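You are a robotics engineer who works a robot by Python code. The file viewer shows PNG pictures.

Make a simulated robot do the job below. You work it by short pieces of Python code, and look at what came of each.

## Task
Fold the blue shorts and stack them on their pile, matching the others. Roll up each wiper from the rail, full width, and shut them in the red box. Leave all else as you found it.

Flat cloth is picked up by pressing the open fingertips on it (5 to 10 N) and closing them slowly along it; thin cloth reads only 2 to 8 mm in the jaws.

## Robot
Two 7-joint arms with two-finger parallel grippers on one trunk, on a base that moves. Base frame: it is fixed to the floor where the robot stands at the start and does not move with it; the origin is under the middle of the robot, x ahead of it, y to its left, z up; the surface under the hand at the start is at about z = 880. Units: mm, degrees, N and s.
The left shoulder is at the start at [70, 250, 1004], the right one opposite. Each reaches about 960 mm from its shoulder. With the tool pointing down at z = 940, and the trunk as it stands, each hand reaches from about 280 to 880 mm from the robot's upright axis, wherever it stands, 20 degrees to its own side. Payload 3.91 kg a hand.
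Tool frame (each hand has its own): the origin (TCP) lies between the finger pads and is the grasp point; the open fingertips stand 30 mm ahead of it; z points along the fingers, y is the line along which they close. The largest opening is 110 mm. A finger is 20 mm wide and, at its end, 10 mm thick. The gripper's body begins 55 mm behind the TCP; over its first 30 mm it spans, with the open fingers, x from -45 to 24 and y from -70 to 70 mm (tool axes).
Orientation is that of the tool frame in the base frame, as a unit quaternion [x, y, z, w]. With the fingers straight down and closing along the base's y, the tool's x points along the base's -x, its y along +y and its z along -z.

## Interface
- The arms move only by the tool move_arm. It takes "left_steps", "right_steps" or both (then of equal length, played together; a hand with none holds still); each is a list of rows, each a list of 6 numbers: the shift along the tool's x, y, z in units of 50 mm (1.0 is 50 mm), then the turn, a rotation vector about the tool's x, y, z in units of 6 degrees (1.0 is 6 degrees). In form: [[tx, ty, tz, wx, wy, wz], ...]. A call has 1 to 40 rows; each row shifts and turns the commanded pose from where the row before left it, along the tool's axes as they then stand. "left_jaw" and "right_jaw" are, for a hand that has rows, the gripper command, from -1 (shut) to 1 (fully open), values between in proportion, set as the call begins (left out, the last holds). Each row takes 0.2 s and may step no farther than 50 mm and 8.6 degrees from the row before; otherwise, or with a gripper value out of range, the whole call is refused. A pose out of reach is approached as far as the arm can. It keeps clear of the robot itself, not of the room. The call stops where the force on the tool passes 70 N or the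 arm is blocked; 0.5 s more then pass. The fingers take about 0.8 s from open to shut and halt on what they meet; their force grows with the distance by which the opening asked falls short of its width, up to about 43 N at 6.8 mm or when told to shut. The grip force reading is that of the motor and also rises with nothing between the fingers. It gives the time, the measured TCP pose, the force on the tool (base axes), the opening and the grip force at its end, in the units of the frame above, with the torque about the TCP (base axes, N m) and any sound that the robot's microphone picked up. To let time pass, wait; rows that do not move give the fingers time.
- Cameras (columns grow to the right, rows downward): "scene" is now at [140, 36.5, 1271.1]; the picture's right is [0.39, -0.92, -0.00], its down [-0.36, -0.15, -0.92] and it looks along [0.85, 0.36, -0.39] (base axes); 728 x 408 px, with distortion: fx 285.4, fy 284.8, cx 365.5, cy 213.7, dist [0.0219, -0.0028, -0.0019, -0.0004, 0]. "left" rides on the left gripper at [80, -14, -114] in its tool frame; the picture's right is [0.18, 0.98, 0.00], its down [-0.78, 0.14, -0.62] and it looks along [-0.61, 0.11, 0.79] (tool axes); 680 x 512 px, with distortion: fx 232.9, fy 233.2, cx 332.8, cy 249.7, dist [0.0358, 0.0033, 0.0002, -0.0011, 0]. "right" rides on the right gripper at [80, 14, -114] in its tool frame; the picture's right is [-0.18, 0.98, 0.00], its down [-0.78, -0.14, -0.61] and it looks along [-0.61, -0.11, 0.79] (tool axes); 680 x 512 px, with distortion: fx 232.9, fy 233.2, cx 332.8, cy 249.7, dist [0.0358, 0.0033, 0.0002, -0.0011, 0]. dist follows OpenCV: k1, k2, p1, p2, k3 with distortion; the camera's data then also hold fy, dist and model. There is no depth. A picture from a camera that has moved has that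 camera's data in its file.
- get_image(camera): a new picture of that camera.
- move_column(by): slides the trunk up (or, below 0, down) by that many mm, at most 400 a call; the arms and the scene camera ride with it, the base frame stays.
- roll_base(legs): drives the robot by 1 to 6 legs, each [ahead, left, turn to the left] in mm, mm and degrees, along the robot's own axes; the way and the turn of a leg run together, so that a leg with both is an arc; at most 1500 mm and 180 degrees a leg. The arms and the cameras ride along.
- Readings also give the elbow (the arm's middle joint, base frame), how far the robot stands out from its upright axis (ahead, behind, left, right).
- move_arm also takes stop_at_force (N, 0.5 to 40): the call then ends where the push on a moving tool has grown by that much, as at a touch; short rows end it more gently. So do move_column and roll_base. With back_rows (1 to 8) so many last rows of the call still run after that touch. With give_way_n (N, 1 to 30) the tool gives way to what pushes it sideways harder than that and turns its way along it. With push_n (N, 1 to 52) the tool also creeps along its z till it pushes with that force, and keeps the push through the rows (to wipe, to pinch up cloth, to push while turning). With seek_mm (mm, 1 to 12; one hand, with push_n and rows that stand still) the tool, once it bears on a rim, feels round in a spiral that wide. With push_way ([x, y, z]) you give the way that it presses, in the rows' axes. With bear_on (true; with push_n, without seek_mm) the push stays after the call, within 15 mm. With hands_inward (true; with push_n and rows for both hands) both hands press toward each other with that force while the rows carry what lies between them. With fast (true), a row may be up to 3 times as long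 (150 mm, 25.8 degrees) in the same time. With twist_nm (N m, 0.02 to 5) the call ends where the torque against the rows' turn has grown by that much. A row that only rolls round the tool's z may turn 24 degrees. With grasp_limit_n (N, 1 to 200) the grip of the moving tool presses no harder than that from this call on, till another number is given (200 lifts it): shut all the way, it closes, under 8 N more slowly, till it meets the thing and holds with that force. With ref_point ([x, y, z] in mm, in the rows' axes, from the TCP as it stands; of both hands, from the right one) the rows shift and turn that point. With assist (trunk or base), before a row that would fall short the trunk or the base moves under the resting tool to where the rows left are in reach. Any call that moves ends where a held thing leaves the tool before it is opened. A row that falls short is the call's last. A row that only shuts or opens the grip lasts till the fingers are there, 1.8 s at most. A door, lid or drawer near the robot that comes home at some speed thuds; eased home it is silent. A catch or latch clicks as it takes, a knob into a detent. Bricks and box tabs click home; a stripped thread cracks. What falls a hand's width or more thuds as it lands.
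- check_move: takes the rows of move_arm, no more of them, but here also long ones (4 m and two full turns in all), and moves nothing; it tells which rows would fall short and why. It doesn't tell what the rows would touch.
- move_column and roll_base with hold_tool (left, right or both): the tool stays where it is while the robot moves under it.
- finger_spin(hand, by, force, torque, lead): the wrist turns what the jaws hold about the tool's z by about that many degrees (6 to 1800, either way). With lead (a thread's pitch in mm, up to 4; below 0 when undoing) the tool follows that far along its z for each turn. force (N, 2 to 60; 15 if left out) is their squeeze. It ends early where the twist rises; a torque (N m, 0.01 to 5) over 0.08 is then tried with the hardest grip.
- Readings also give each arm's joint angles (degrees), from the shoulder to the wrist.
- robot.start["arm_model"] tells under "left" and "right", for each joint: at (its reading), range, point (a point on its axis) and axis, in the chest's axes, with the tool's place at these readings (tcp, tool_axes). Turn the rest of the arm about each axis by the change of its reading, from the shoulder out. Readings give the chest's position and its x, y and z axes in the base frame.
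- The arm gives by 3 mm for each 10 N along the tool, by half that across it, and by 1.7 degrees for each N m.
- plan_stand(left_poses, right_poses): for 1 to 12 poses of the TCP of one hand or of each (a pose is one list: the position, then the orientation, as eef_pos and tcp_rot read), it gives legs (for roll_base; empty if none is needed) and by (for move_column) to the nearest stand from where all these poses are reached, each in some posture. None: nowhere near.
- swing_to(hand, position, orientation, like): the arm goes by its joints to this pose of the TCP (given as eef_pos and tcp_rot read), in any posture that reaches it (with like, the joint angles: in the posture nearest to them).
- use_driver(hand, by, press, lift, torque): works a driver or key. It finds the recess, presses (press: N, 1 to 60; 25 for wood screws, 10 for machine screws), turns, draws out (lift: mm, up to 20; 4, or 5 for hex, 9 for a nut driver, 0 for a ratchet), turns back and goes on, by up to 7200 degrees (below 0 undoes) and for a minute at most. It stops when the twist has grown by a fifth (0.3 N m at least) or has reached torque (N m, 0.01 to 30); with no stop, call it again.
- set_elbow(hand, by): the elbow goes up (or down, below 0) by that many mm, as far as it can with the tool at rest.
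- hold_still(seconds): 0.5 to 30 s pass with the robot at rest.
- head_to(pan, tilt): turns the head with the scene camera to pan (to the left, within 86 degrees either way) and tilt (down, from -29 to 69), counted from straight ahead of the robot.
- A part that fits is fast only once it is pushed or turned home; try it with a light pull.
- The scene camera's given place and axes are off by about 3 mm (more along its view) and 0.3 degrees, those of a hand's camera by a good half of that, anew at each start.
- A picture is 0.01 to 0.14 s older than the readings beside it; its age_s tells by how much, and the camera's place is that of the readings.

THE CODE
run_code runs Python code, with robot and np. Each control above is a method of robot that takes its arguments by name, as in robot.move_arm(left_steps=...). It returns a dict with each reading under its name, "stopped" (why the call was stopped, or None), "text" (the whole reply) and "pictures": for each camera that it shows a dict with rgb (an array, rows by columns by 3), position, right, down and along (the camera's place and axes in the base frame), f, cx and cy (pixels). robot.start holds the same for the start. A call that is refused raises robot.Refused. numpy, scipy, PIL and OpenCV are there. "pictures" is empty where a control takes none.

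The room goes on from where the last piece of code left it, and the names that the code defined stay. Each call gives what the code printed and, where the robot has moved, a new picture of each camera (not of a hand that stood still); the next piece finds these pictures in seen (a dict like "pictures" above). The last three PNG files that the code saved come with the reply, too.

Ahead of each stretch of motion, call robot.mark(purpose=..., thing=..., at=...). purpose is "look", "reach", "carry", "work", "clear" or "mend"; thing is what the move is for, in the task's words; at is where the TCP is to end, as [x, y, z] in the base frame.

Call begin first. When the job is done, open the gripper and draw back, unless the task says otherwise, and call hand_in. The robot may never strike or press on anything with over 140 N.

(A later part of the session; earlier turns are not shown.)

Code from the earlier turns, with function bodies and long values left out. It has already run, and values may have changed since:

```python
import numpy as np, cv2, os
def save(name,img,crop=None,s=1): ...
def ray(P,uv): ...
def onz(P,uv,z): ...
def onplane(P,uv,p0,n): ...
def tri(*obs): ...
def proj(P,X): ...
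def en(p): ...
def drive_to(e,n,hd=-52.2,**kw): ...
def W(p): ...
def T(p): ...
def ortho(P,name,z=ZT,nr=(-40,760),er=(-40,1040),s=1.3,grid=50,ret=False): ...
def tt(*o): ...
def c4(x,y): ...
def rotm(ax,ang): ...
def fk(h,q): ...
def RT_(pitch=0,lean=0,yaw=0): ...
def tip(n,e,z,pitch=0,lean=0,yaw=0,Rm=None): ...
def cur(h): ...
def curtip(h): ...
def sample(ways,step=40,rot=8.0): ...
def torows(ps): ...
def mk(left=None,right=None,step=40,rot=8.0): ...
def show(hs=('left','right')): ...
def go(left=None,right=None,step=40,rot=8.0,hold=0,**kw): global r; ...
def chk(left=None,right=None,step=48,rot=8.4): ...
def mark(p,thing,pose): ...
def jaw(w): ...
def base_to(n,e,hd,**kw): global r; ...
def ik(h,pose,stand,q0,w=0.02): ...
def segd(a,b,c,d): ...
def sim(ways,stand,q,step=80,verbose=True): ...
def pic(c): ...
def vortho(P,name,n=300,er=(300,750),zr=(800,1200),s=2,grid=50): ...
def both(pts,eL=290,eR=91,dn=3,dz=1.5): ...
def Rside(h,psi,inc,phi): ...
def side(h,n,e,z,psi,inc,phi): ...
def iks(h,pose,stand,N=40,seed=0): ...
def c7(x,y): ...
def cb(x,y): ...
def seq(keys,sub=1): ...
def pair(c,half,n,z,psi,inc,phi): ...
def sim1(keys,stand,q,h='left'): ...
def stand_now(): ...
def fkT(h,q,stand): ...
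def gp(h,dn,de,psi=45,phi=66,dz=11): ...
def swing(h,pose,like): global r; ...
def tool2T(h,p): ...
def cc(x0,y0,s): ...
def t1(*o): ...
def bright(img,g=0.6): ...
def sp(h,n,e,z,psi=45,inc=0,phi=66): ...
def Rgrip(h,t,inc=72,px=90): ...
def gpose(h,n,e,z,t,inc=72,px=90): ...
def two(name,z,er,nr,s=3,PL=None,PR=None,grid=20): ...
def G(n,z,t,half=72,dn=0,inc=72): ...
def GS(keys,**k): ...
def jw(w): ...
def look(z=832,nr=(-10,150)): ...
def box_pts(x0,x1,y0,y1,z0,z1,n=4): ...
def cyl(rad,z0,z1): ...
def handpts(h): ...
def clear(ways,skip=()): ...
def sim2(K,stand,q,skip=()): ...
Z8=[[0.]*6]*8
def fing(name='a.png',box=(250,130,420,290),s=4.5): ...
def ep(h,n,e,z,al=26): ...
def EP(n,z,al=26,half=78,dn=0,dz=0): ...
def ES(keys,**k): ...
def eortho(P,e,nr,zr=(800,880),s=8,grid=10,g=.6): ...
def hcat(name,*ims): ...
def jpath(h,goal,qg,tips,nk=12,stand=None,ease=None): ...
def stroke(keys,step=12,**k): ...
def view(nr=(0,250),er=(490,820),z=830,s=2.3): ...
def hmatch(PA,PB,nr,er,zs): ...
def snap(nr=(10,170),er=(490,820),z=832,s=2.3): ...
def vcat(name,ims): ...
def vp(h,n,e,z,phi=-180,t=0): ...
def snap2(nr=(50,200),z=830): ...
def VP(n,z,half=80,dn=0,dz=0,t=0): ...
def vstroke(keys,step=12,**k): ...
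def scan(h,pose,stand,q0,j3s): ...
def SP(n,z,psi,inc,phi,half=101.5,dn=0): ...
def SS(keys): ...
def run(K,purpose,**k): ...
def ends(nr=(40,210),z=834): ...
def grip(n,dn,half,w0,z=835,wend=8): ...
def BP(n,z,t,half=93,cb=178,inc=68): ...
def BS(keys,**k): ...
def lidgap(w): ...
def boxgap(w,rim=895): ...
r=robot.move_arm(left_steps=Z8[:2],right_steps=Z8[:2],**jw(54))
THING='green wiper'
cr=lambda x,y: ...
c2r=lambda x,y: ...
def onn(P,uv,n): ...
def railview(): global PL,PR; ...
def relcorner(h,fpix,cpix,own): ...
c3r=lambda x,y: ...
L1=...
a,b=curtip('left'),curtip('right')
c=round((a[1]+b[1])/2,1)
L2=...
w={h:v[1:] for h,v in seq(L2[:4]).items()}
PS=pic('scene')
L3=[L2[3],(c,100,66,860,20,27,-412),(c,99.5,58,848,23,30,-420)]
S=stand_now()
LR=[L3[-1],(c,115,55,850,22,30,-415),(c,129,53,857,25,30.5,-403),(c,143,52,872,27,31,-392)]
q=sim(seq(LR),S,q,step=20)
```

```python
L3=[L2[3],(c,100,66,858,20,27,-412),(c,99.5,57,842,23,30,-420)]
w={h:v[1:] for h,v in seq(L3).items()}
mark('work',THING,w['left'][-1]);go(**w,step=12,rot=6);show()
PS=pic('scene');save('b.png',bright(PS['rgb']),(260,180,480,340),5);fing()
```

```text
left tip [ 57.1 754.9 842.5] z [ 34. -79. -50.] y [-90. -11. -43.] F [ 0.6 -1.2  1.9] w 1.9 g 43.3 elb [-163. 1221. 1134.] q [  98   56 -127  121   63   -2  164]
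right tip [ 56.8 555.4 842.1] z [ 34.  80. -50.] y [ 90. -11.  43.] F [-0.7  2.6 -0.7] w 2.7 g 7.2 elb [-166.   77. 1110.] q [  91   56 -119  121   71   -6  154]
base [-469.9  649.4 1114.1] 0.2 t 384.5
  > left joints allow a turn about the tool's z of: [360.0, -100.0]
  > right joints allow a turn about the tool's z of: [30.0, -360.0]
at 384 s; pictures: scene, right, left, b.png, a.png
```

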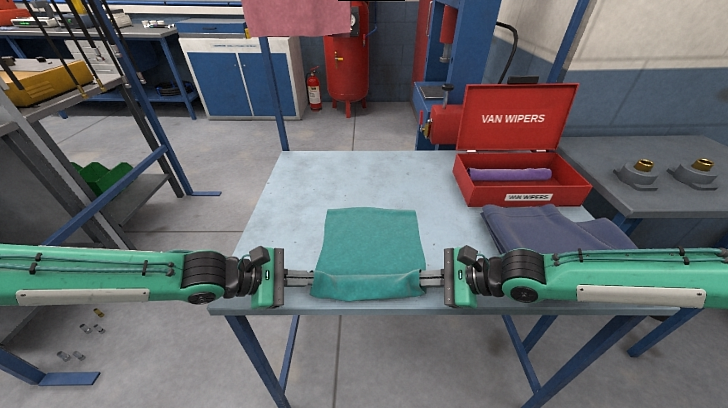

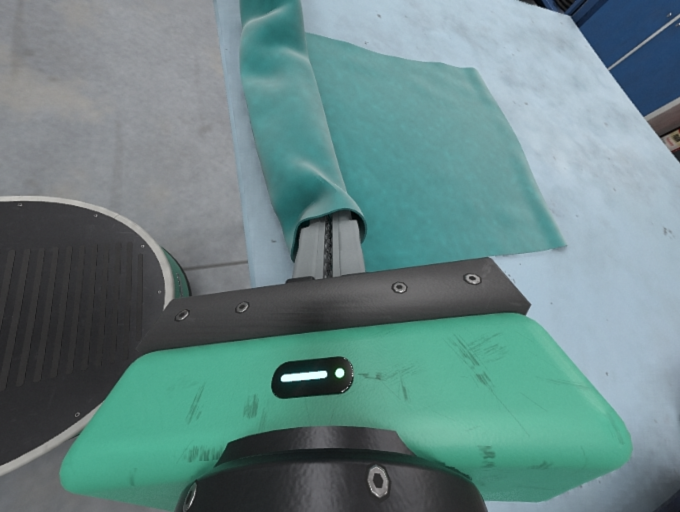

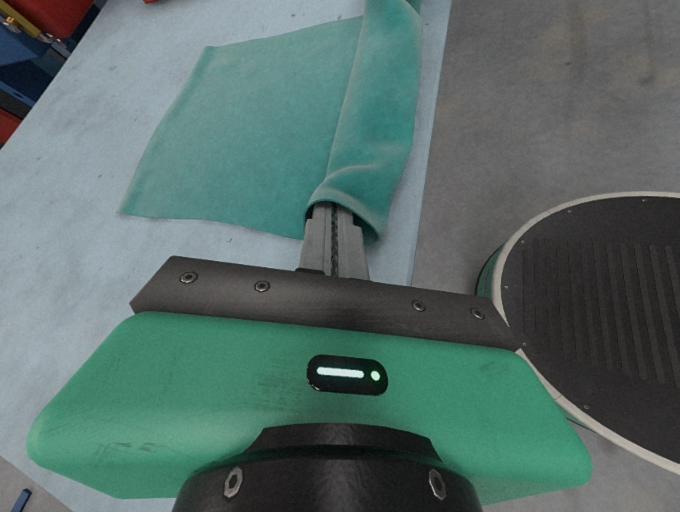

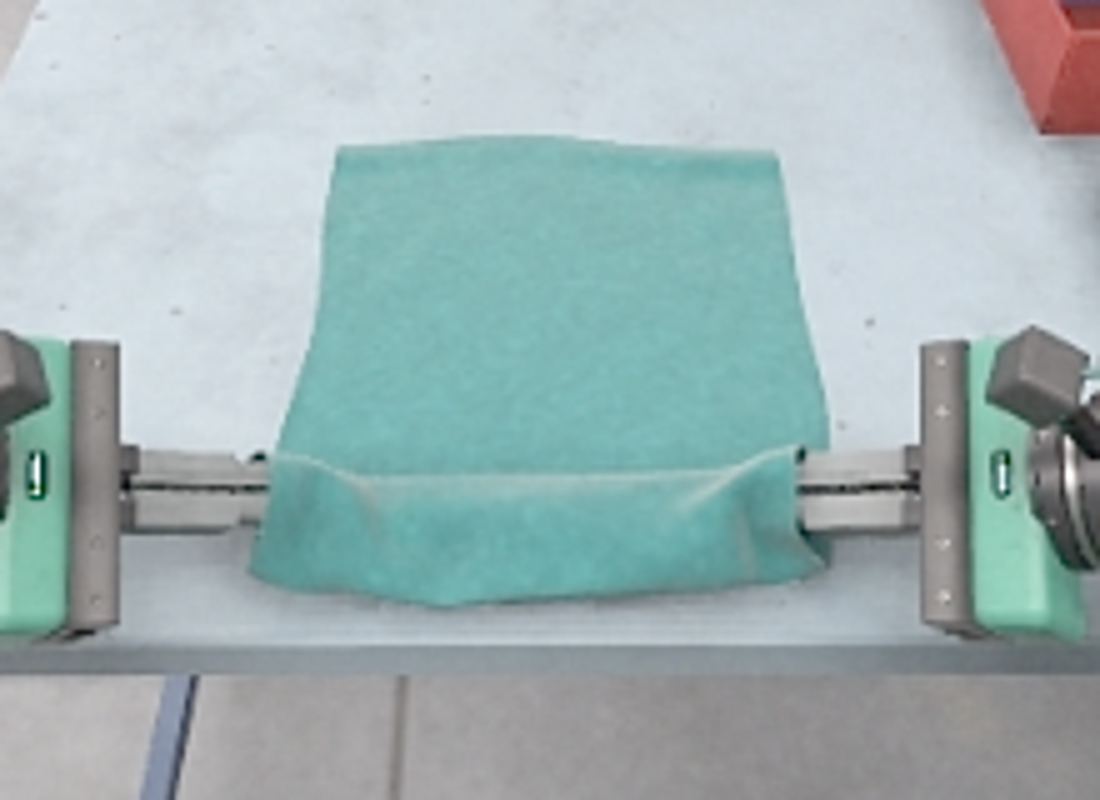

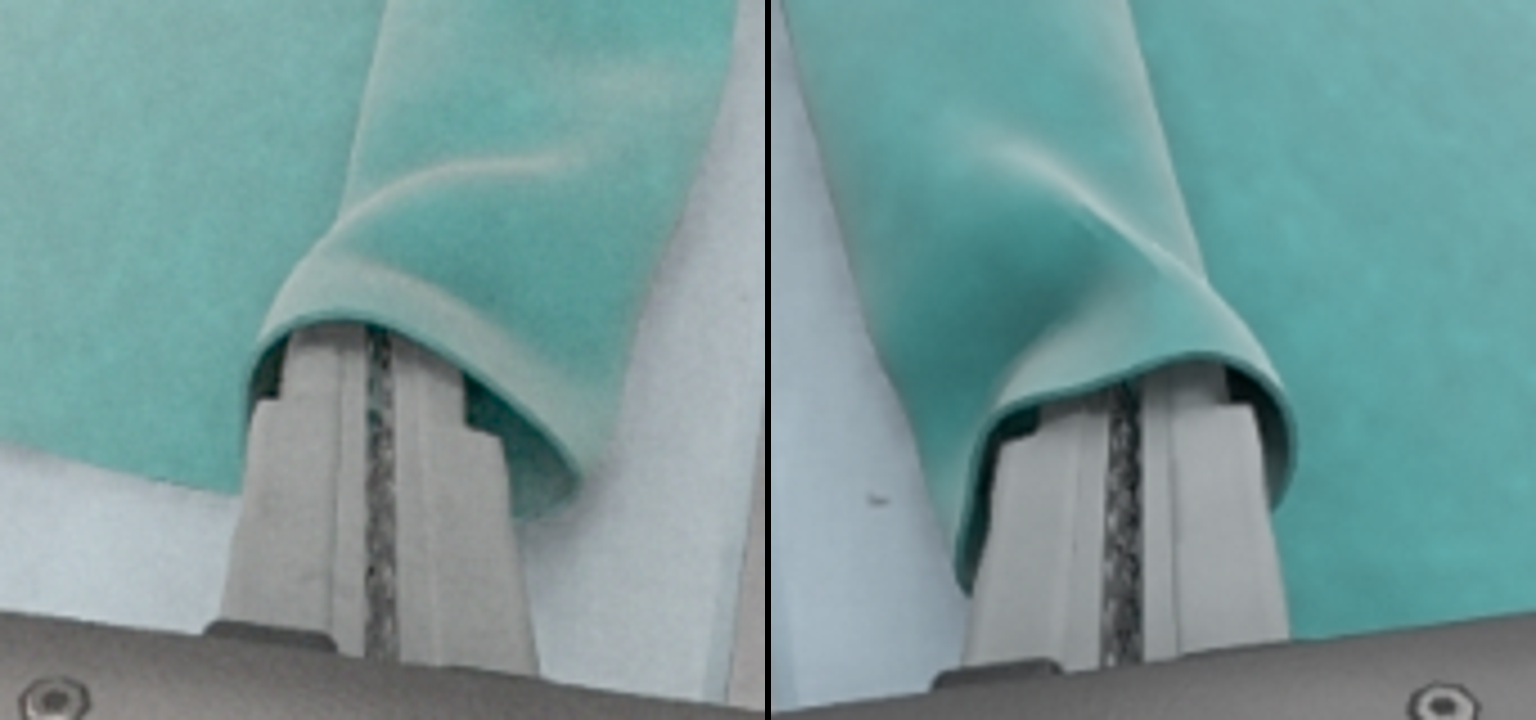

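```python
LR=[L3[-1],(c,115,54,844,22,30,-416),(c,129,52,851,25,30.5,-405),(c,144,51,866,27,31,-394)]
w={h:v[1:] for h,v in seq(LR).items()}
mark('clear',THING,w['left'][-1])
r=robot.move_arm(left_steps=Z8[:2],right_steps=Z8[:2],**jw(7));print(r['left_grip_width'],r['right_grip_width'])
go(**w,step=10,rot=6);show()
PS=pic('scene');save('b.png',bright(PS['rgb']),(260,180,480,340),5);fing(box=(200,60,460,300),s=3)
```

```text
6.8 7.3
left tip [ 50.4 799.5 865.5] z [ 39. -76. -51.] y [-69.  13. -71.] F [0.9 0.5 1.4] w 6.8 g 0.1 elb [-201. 1242. 1169.] q [ 109   60 -137  125   56   -1  148]
right tip [ 50.2 512.2 866.3] z [ 39.  76. -52.] y [69. 13. 71.] F [-0.9  0.5 -0.8] w 7.3 g 0.1 elb [-202.   54. 1145.] q [ 102   62 -128  125   66   -6  137]
base [-469.9  649.4 1114. ] 0.2 t 392.3
  > left joints allow a turn about the tool's z of: [360.0, -130.0]
  > right joints allow a turn about the tool's z of: [50.0, -360.0]
at 392 s; pictures: scene, right, left, b.png, a.png
```

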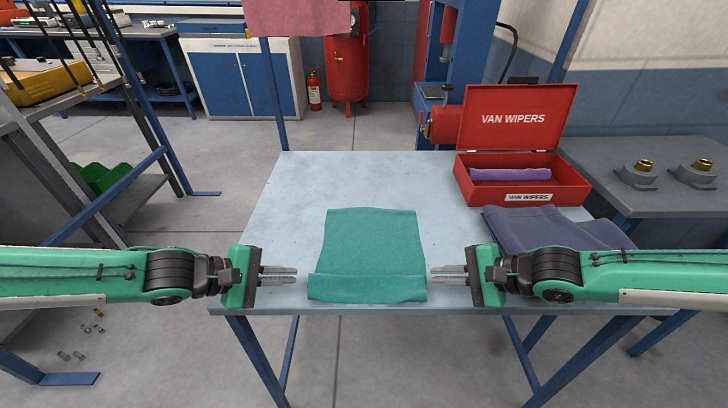

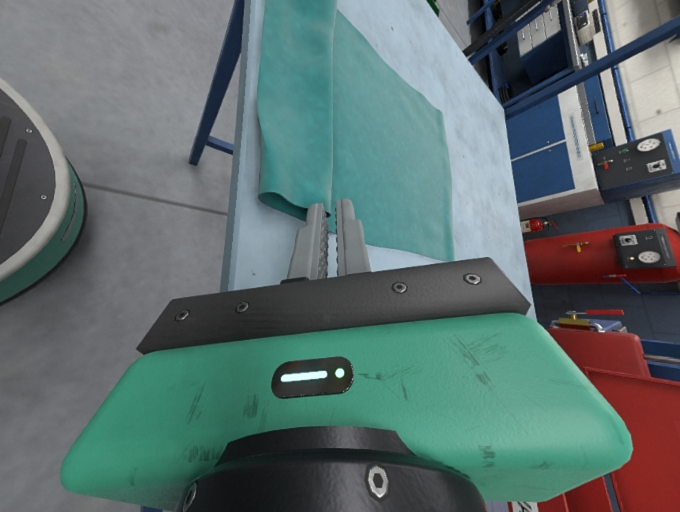

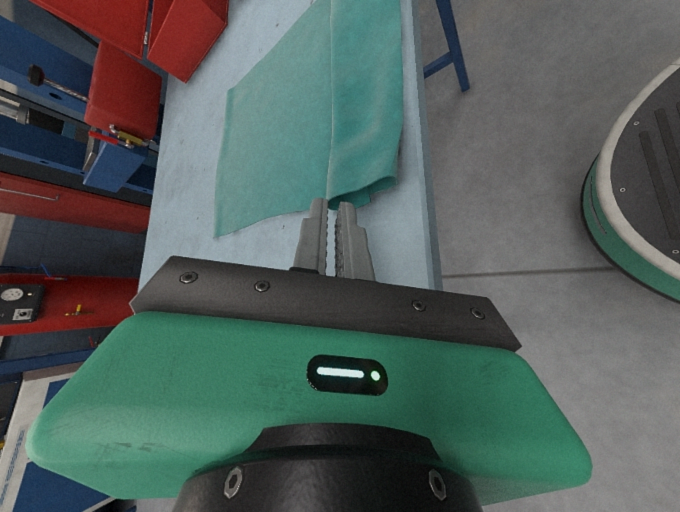

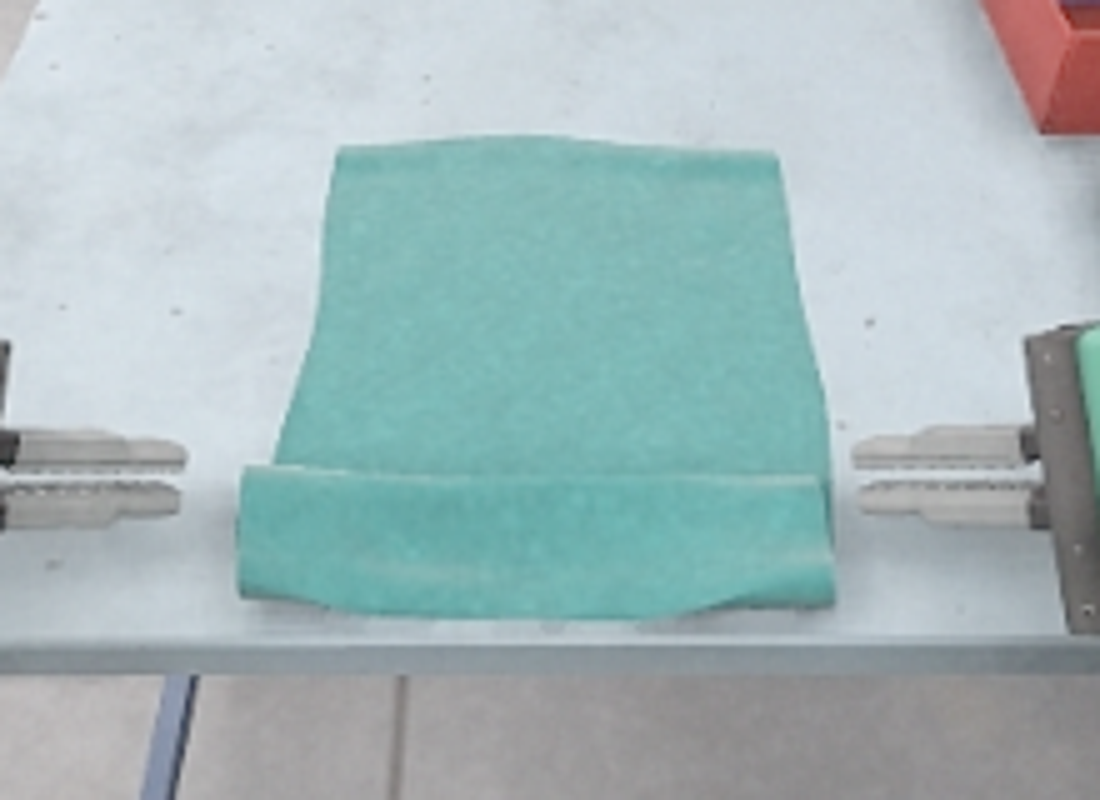

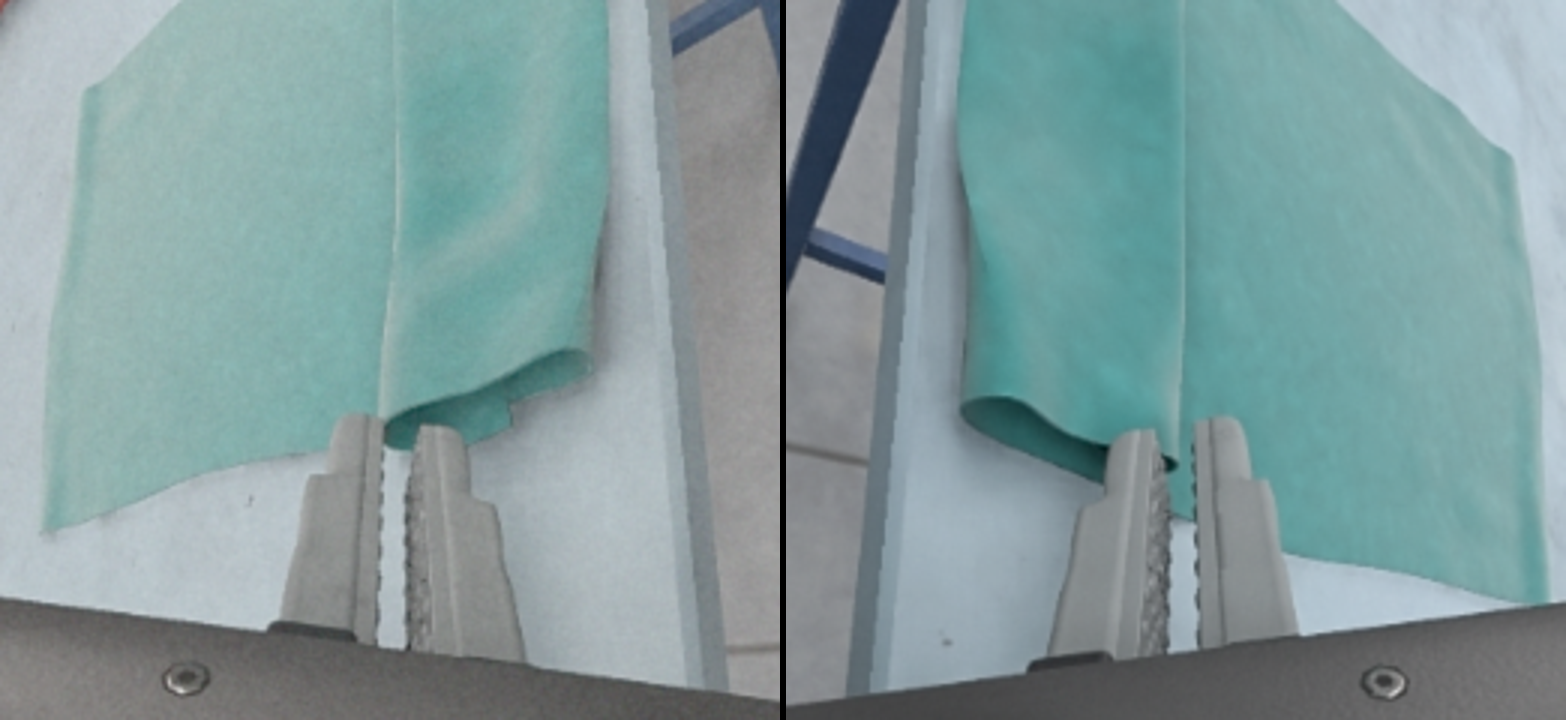

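```python
PS=pic('scene');ortho(PS,'t.png',z=826,er=(480,830),nr=(-10,370),s=2.6,grid=20)
ends(nr=(-10,130),z=829);import shutil;shutil.copy('t.png','u.png');ortho(PS,'t.png',z=826,er=(480,830),nr=(-10,370),s=2.6,grid=20)
q={h:np.array(r[h+'_joint angles'],float) for h in('left','right')};S=stand_now()
KU=[(50.3,866,27,31,-394,144,0),(62,900,14,31,-350,134,0),(64,910,2,31,-285,122,0),(58,906,0,31,-200,118,0),(50,886,0,30,-125,115,0),(46,866,0,29,-90,110,0)]
for i in range(1,len(KU)): q=sim(SS(KU[i-1:i+1]),S,q,step=30)
clear(SS(KU),skip=('green',))
KG=[KU[-1],(46,834,0,27,-90,98,0),(22,836,0,27,-90,98,0),(45,868,0,22,-125,98,0),(85,900,0,14,-195,98,0),(112,918,0,9,-265,98,0),(120,912,4,12,-320,98,0),(112,885,14,22,-380,98,0),(103,850,24,30,-425,98,0)]
for i in range(1,len(KG)): q=sim(SS(KG[i-1:i+1]),S,q,step=30)
clear(SS(KG),skip=('green',))
```

```text
err 0.0 clear 284 ('left', array([ 120,   51, -147,  117,   16,   18,  147]), array([-171., 1205., 1233.])) ('right', array([ 120,   50, -147,  118,   19,   17,  144]), array([-163.,  102., 1235.]))
err 0.0 clear 265 ('left', array([ 111,   53, -132,  110,  -11,   32,  101]), array([-162., 1210., 1195.])) ('right', array([ 112,   51, -134,  111,   -8,   30,  100]), array([-154.,   97., 1200.]))
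err 0.0 clear 257 ('left', array([  95,   58, -112,  110,  -32,   37,   33]), array([-174., 1229., 1130.])) ('right', array([  96,   57, -113,  111,  -32,   35,   33]), array([-166.,   77., 1133.]))
err 0.0 clear 253 ('left', array([ 79,  59, -95, 110, -44,  40, -35]), array([-187., 1235., 1073.])) ('right', array([ 80,  59, -97, 111, -44,  38, -34]), array([-179.,   70., 1075.]))
err 0.0 clear 245 ('left', array([ 71,  59, -88, 110, -48,  40, -70]), array([-192., 1233., 1043.])) ('right', array([ 72,  58, -89, 111, -48,  39, -69]), array([-184.,   71., 1044.]))
{'table': (32, 'left', 1, 56), 'pile': (23, 'right', 27, 56), 'hands': 303}
err 0.0 clear 224 ('left', array([ 66,  57, -88, 108, -46,  38, -75]), array([-187., 1224., 1021.])) ('right', array([ 67,  56, -89, 108, -47,  36, -74]), array([-180.,   80., 1021.]))
err 0.0 clear 224 ('left', array([ 66,  59, -89, 112, -48,  36, -74]), array([-199., 1233., 1025.])) ('right', array([ 67,  58, -90, 113, -48,  34, -72]), array([-191.,   71., 1025.]))
err 0.0 clear 224 ('left', array([ 71,  58, -91, 109, -35,  37, -47]), array([-189., 1230., 1040.])) ('right', array([ 71,  58, -92, 109, -35,  35, -47]), array([-182.,   74., 1040.]))
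err 0.0 clear 231 ('left', array([  79,   55, -100,  102,  -11,   40,    5]), array([-163., 1217., 1067.])) ('right', array([  80,   55, -101,  102,  -11,   39,    5]), array([-157.,   87., 1067.]))
err 0.0 clear 240 ('left', array([  89,   51, -114,   96,    9,   45,   60]), array([-137., 1199., 1104.])) ('right', array([  90,   50, -114,   97,   10,   43,   59]), array([-131.,  105., 1105.]))
err 0.0 clear 241 ('left', array([ 100,   47, -128,   98,   23,   41,  105]), array([-124., 1186., 1151.])) ('right', array([ 100,   47, -129,   99,   24,   40,  104]), array([-118.,  120., 1152.]))
err 0.0 clear 226 ('left', array([ 111,   43, -143,  107,   44,   26,  150]), array([-119., 1167., 1207.])) ('right', array([ 111,   43, -143,  107,   46,   25,  148]), array([-113.,  138., 1206.]))
err 0.0 clear 204 ('left', array([ 108,   46, -139,  113,   70,    8,  171]), array([-124., 1178., 1188.])) ('right', array([ 105,   47, -135,  114,   73,    6,  167]), array([-122.,  120., 1175.]))
{'table': (9, 'right', 33, 65), 'pile': (13, 'right', 3, 65), 'hands': 287}
at 392 s; pictures: u.png, t.png
```

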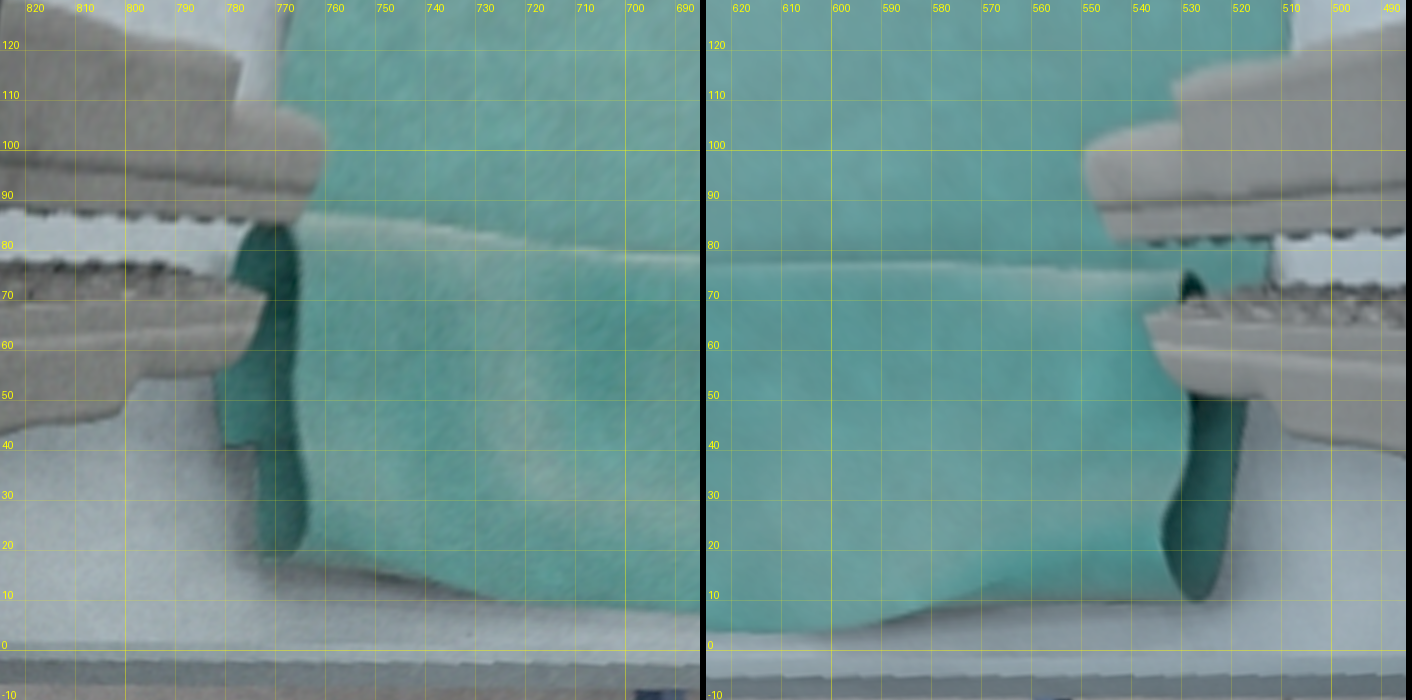

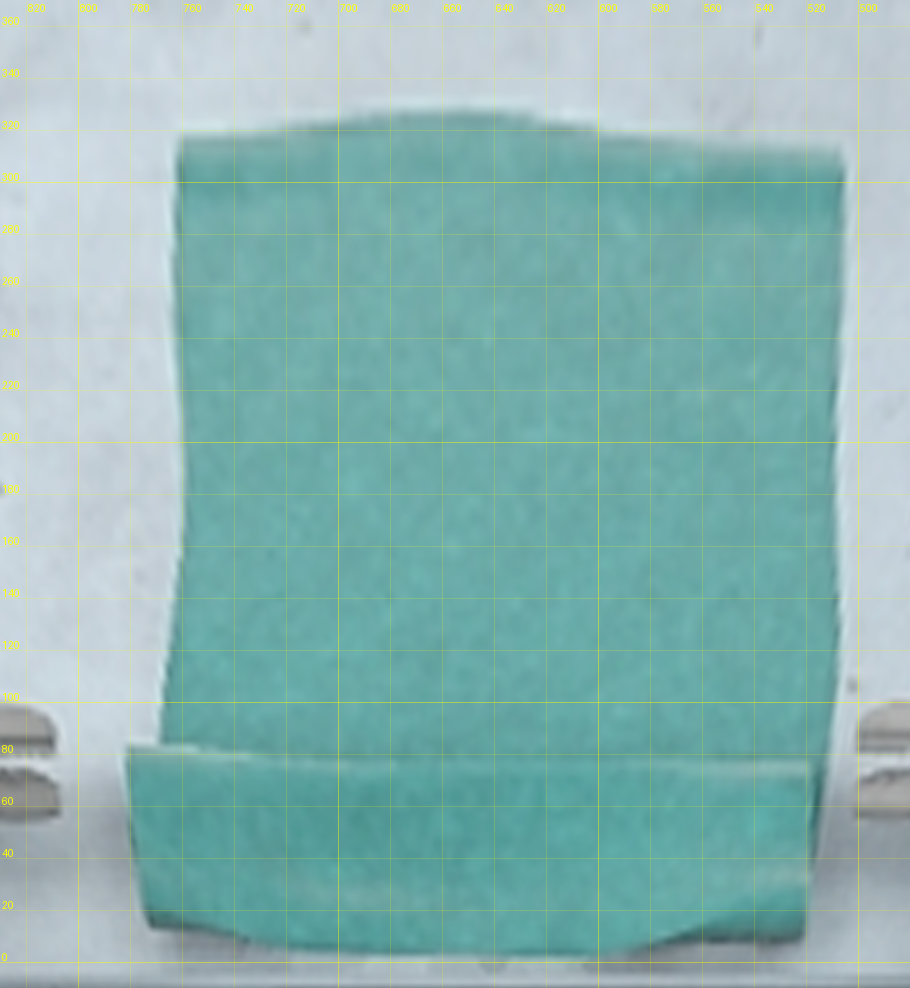

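```python
def SP(n,z,psi,inc,phi,half=101.5,dn=0,dc=0): return dict(left=sp('left',n+dn,c+dc+half,z,psi,inc,phi),right=sp('right',n-dn,c+dc-half,z,psi,inc,phi))
c=649.5
KU=[(50.3,866,27,31,-394,144,0,6),(62,902,14,31,-350,134,0,6),(64,912,2,31,-285,122,1,6),(58,908,0,31,-200,116,2,4),(50,888,0,30,-125,110,3,2),(46,864,0,29,-90,104,3,0)]
w=SS(KU);clear(w,skip=('green',));chk(**{h:v[1:] for h,v in w.items()})
run(KU,'reach',step=40,rot=16,fast=True,hold=1,**jw(84));show()
ends(nr=(-10,130),z=829)
```

```text
{'table': (32, 'left', 1, 56), 'pile': (25, 'right', 27, 56), 'hands': 296}
every row is in reach
left tip [ 49.  753.1 864.7] z [  0. -87. -48.] y [-100.   -0.   -0.] F [ 0.6  0.1 -0.4] w 84.2 g 0.1 elb [-190. 1228. 1021.] q [ 66  58 -81 111 -54  41 -64]
right tip [ 43.5 545.1 864. ] z [ -0.  88. -48.] y [100.   0.   0.] F [-0.2  0.2 -0.2] w 84.5 g 0.1 elb [-195.   70. 1021.] q [ 65  58 -81 112 -54  41 -65]
base [-469.9  649.4 1112.7] 0.2 t 397.5
  > left joints allow a turn about the tool's z of: [110.0, -300.0]
  > right joints allow a turn about the tool's z of: [300.0, -110.0]
at 398 s; pictures: scene, right, left, t.png
```

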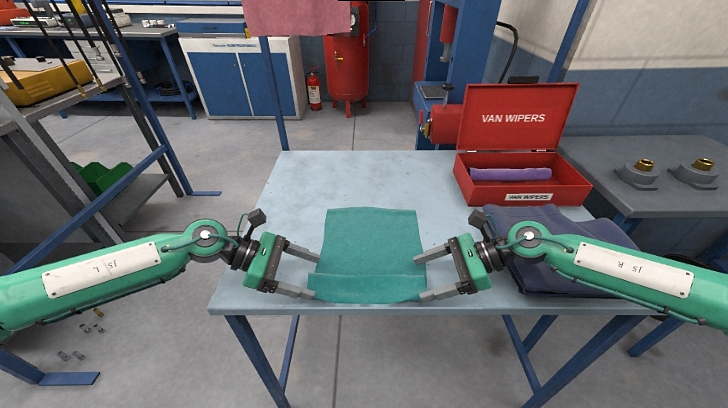

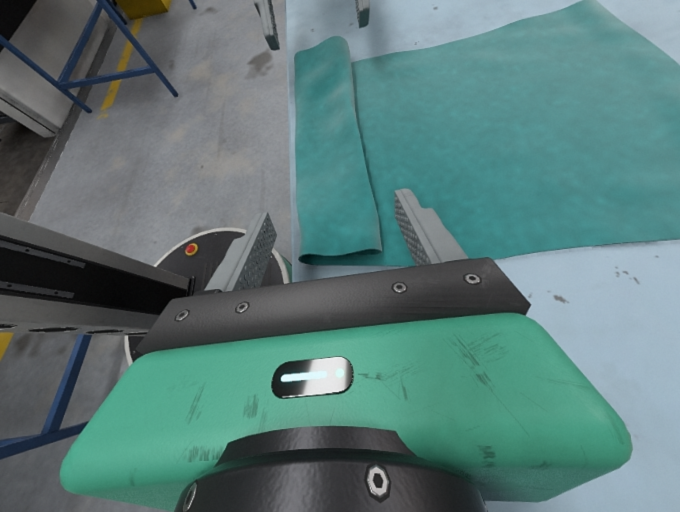

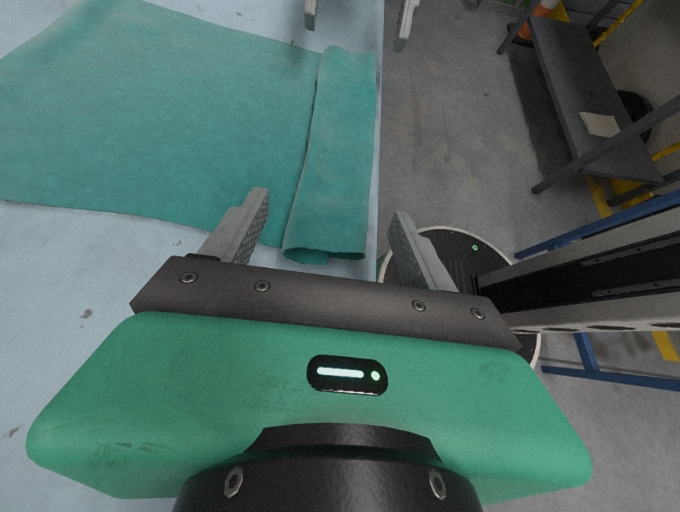

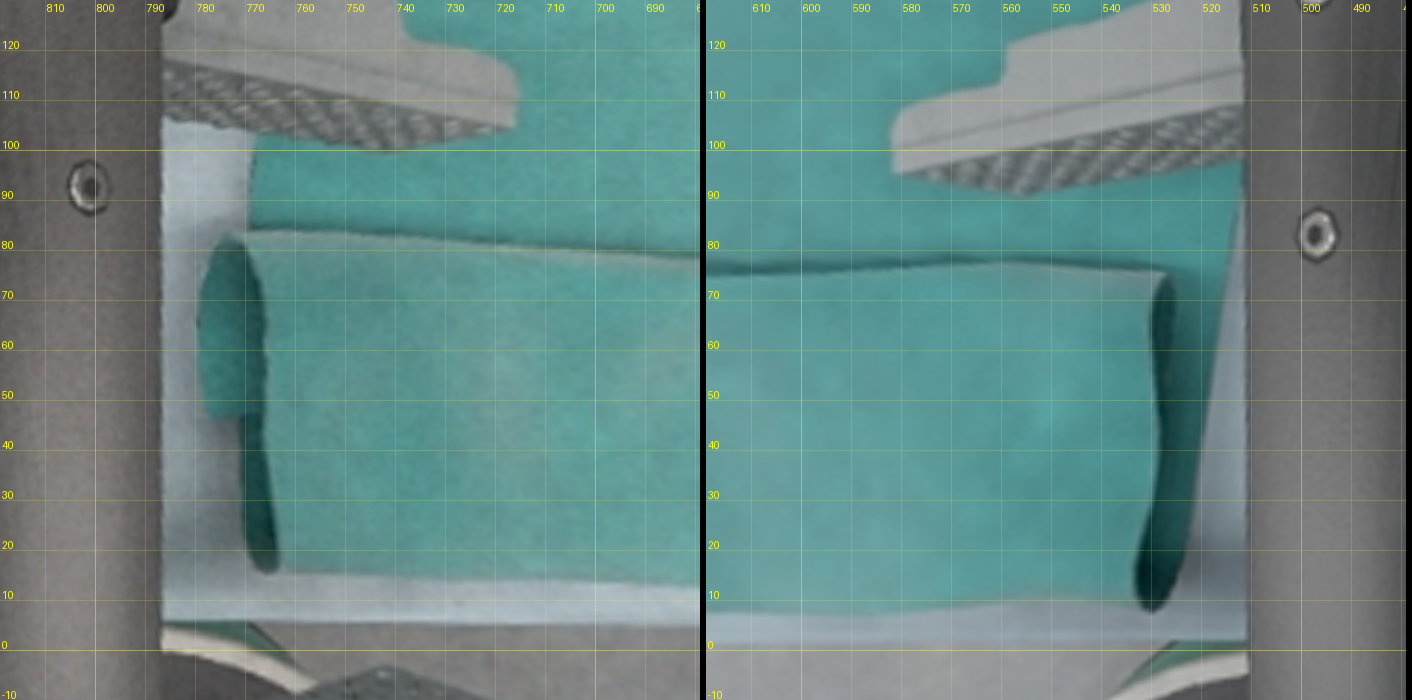

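```python
c=650.5
def G1(n,z,half=98,dn=3.2,inc=29): 
    g=SP(n,z,0,inc,-90,half,dn);return dict(left=[g['left']],right=[g['right']])
mark('reach',THING,G1(46,834)['left'][0])
go(**G1(46.3,834),step=10);print(r['left_ft_force'],r['right_ft_force'])
mark('work',THING,G1(22,835)['left'][0])
go(**G1(39,834),step=8,**jw(62))
go(**G1(30,834.5),step=9,**jw(42))
go(**G1(22,835),step=8,**jw(24));show()
PS=pic('scene');save('b.png',bright(PS['rgb']),(260,180,480,340),5);fing(box=(220,20,440,290),s=3.4)
```

```text
[0.2, -0.5, -0.3] [0.1, 0.1, -0.2]
left tip [ 25.  748.3 834.6] z [ -0. -87. -48.] y [-100.    0.   -0.] F [ 0.7 -0.1 -0.2] w 24.3 g 0.1 elb [-198. 1230. 1013.] q [ 63  58 -84 113 -55  38 -66]
right tip [ 18.4 551.8 835. ] z [ -0.  87. -49.] y [100.  -0.  -0.] F [ 0.   0.2 -0.2] w 24.0 g 0.1 elb [-202.   68. 1015.] q [ 63  59 -84 114 -56  37 -66]
base [-469.9  649.4 1113.7] 0.2 t 402.1
  > left joints allow a turn about the tool's z of: [110.0, -300.0]
  > right joints allow a turn about the tool's z of: [300.0, -110.0]
at 402 s; pictures: scene, right, left, b.png, a.png
```

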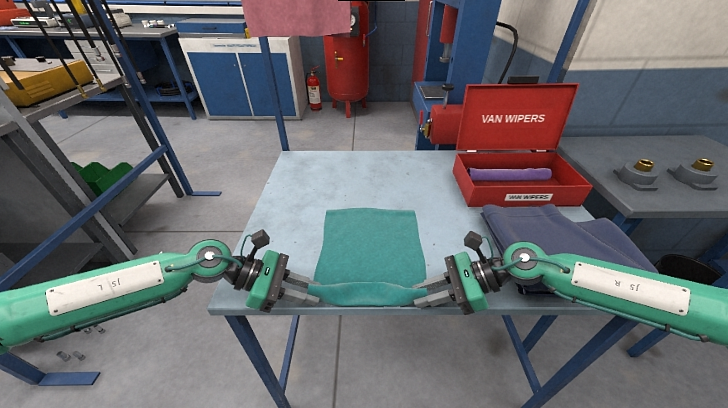

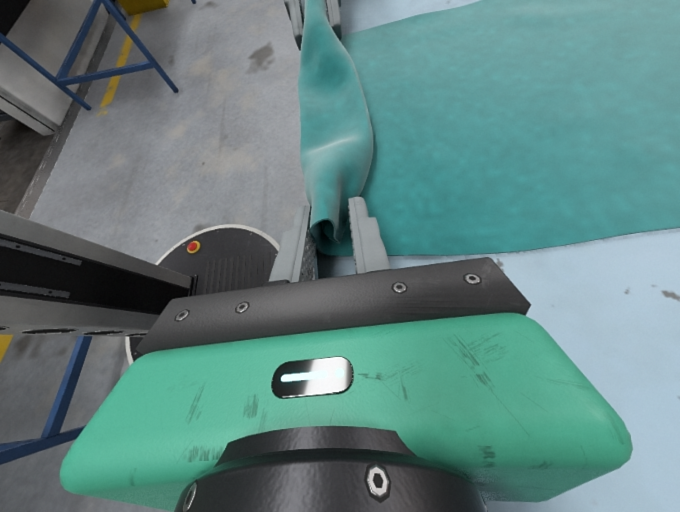

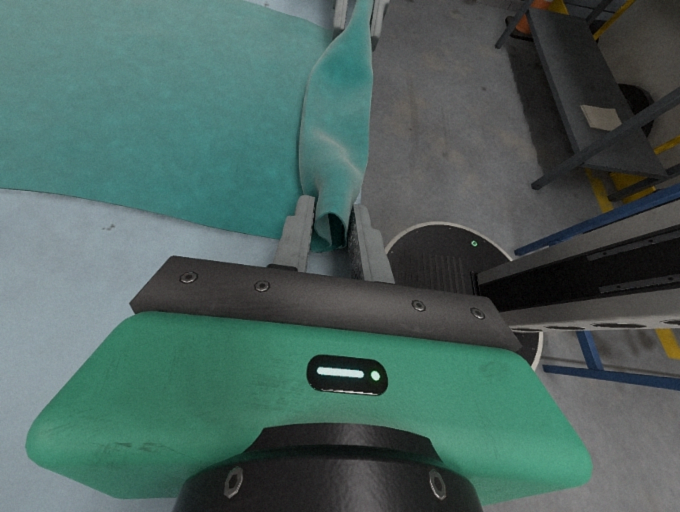

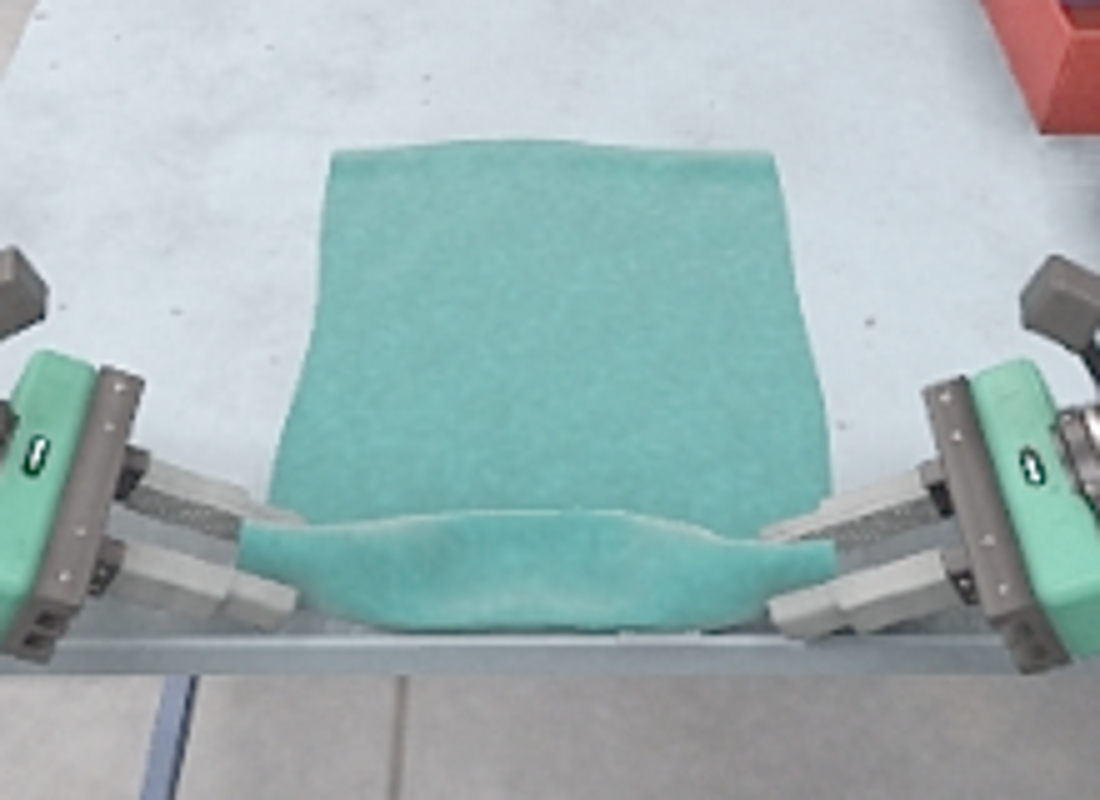

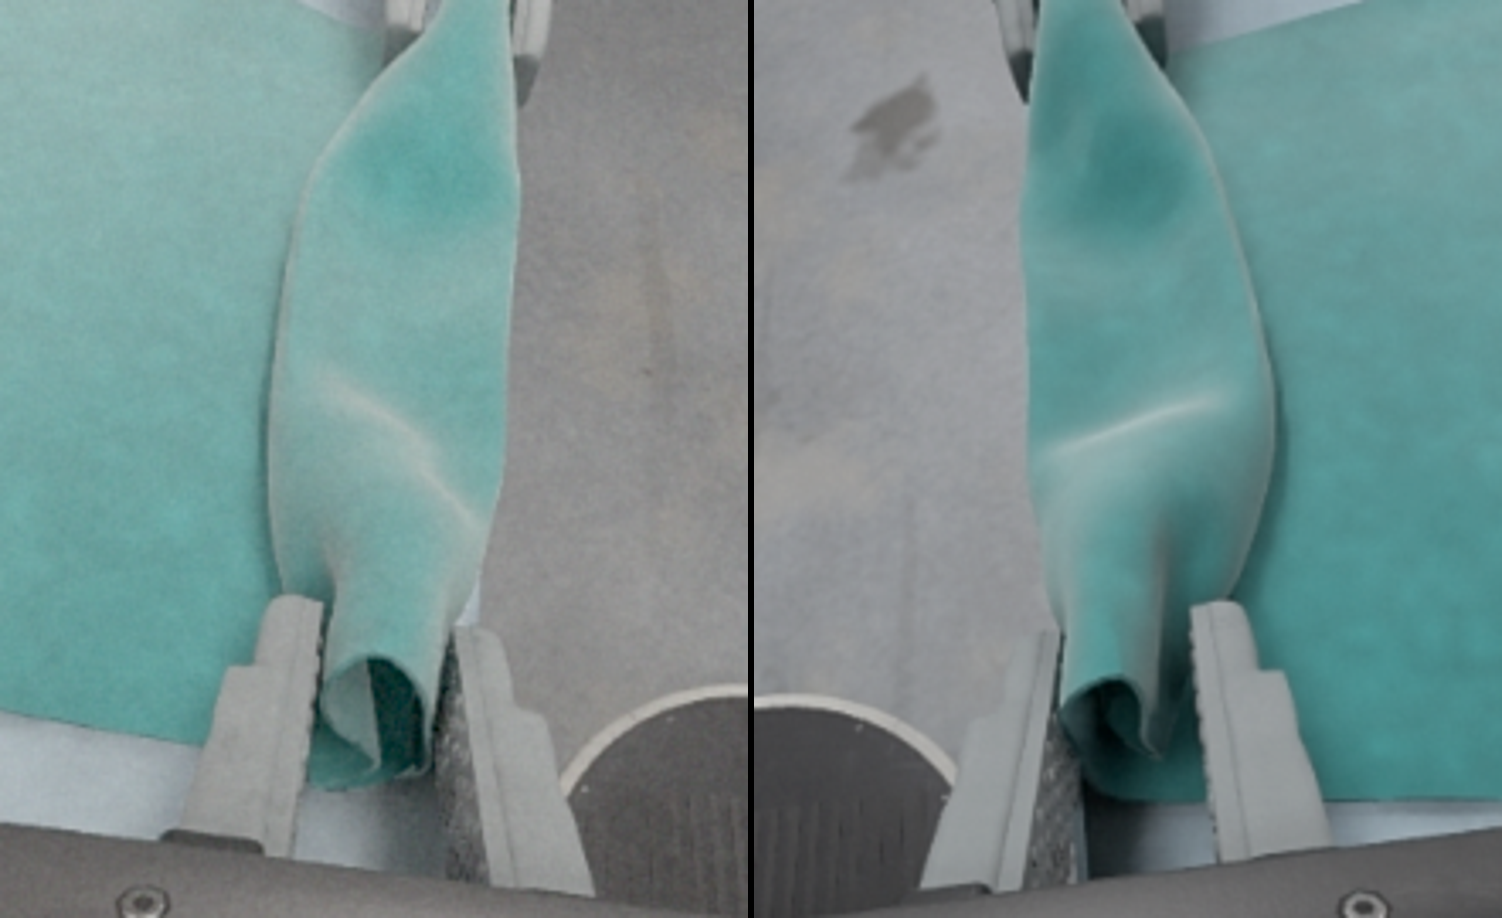

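```python
go(**G1(17,837),step=4,hold=2,left_jaw=-1,right_jaw=-1);show()
KW=[(17,837,0,29,-90,98,3.2,0),(40,868,0,23,-125,98.5,3.2,-3),(82,900,0,14,-195,98,3.2,-8),(110,919,0,9,-265,97.5,3.2,-10),(120,912,4,12,-320,97.5,3.2,-10),(114,885,14,22,-380,97.5,3.2,-10),(105,850,24,30,-425,98,3.2,-10)]
w=SS(KW);clear(w,skip=('green',));chk(**{h:v[1:] for h,v in w.items()})
run(KW[:4],'work',step=20,rot=8.3);show()
PS=pic('scene');save('b.png',bright(PS['rgb']),(260,180,480,340),5);fing(box=(220,20,440,290),s=3.4)
```

```text
left tip [ 19.9 748.3 838.3] z [  0. -88. -48.] y [-100.   -0.    0.] F [ 0.6 -0.5  1.9] w 5.7 g 4.4 elb [-201. 1233. 1016.] q [ 63  59 -84 114 -56  37 -65]
right tip [ 14.  552.8 837.5] z [ -0.  87. -48.] y [100.   0.  -0.] F [0.  0.4 0.4] w 3.8 g 4.7 elb [-204.   67. 1016.] q [ 63  59 -84 115 -56  36 -65]
base [-469.9  649.4 1113.8] 0.2 t 403.1
  > left_mean force: [0.04, -0.6, 1.16]
  > right_mean force: [0.22, 0.31, 0.42]
  > left joints allow a turn about the tool's z of: [110.0, -300.0]
  > right joints allow a turn about the tool's z of: [300.0, -110.0]
{'table': (9, 'left', 28, 61), 'pile': (17, 'right', 15, 61), 'hands': 277}
every row is in reach
left tip [113.1 737.7 918.2] z [ -0. -99. -16.] y [100.  -2.   9.] F [ 0.7 -1.6  0.8] w 2.7 g 42.2 elb [-137. 1200. 1083.] q [  84   51 -106   98    2   42   65]
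right tip [107.1 543.  918.7] z [ -0.  99. -15.] y [-100.   -1.   -9.] F [-0.4  0.5 -0.6] w 2.7 g 43.3 elb [-152.   89. 1081.] q [  84   54 -105   98    1   44   66]
base [-469.9  649.4 1113.8] 0.2 t 408.2
  > left joints allow a turn about the tool's z of: [280.0, -130.0]
  > right joints allow a turn about the tool's z of: [130.0, -280.0]
at 408 s; pictures: scene, right, left, b.png, a.png
```

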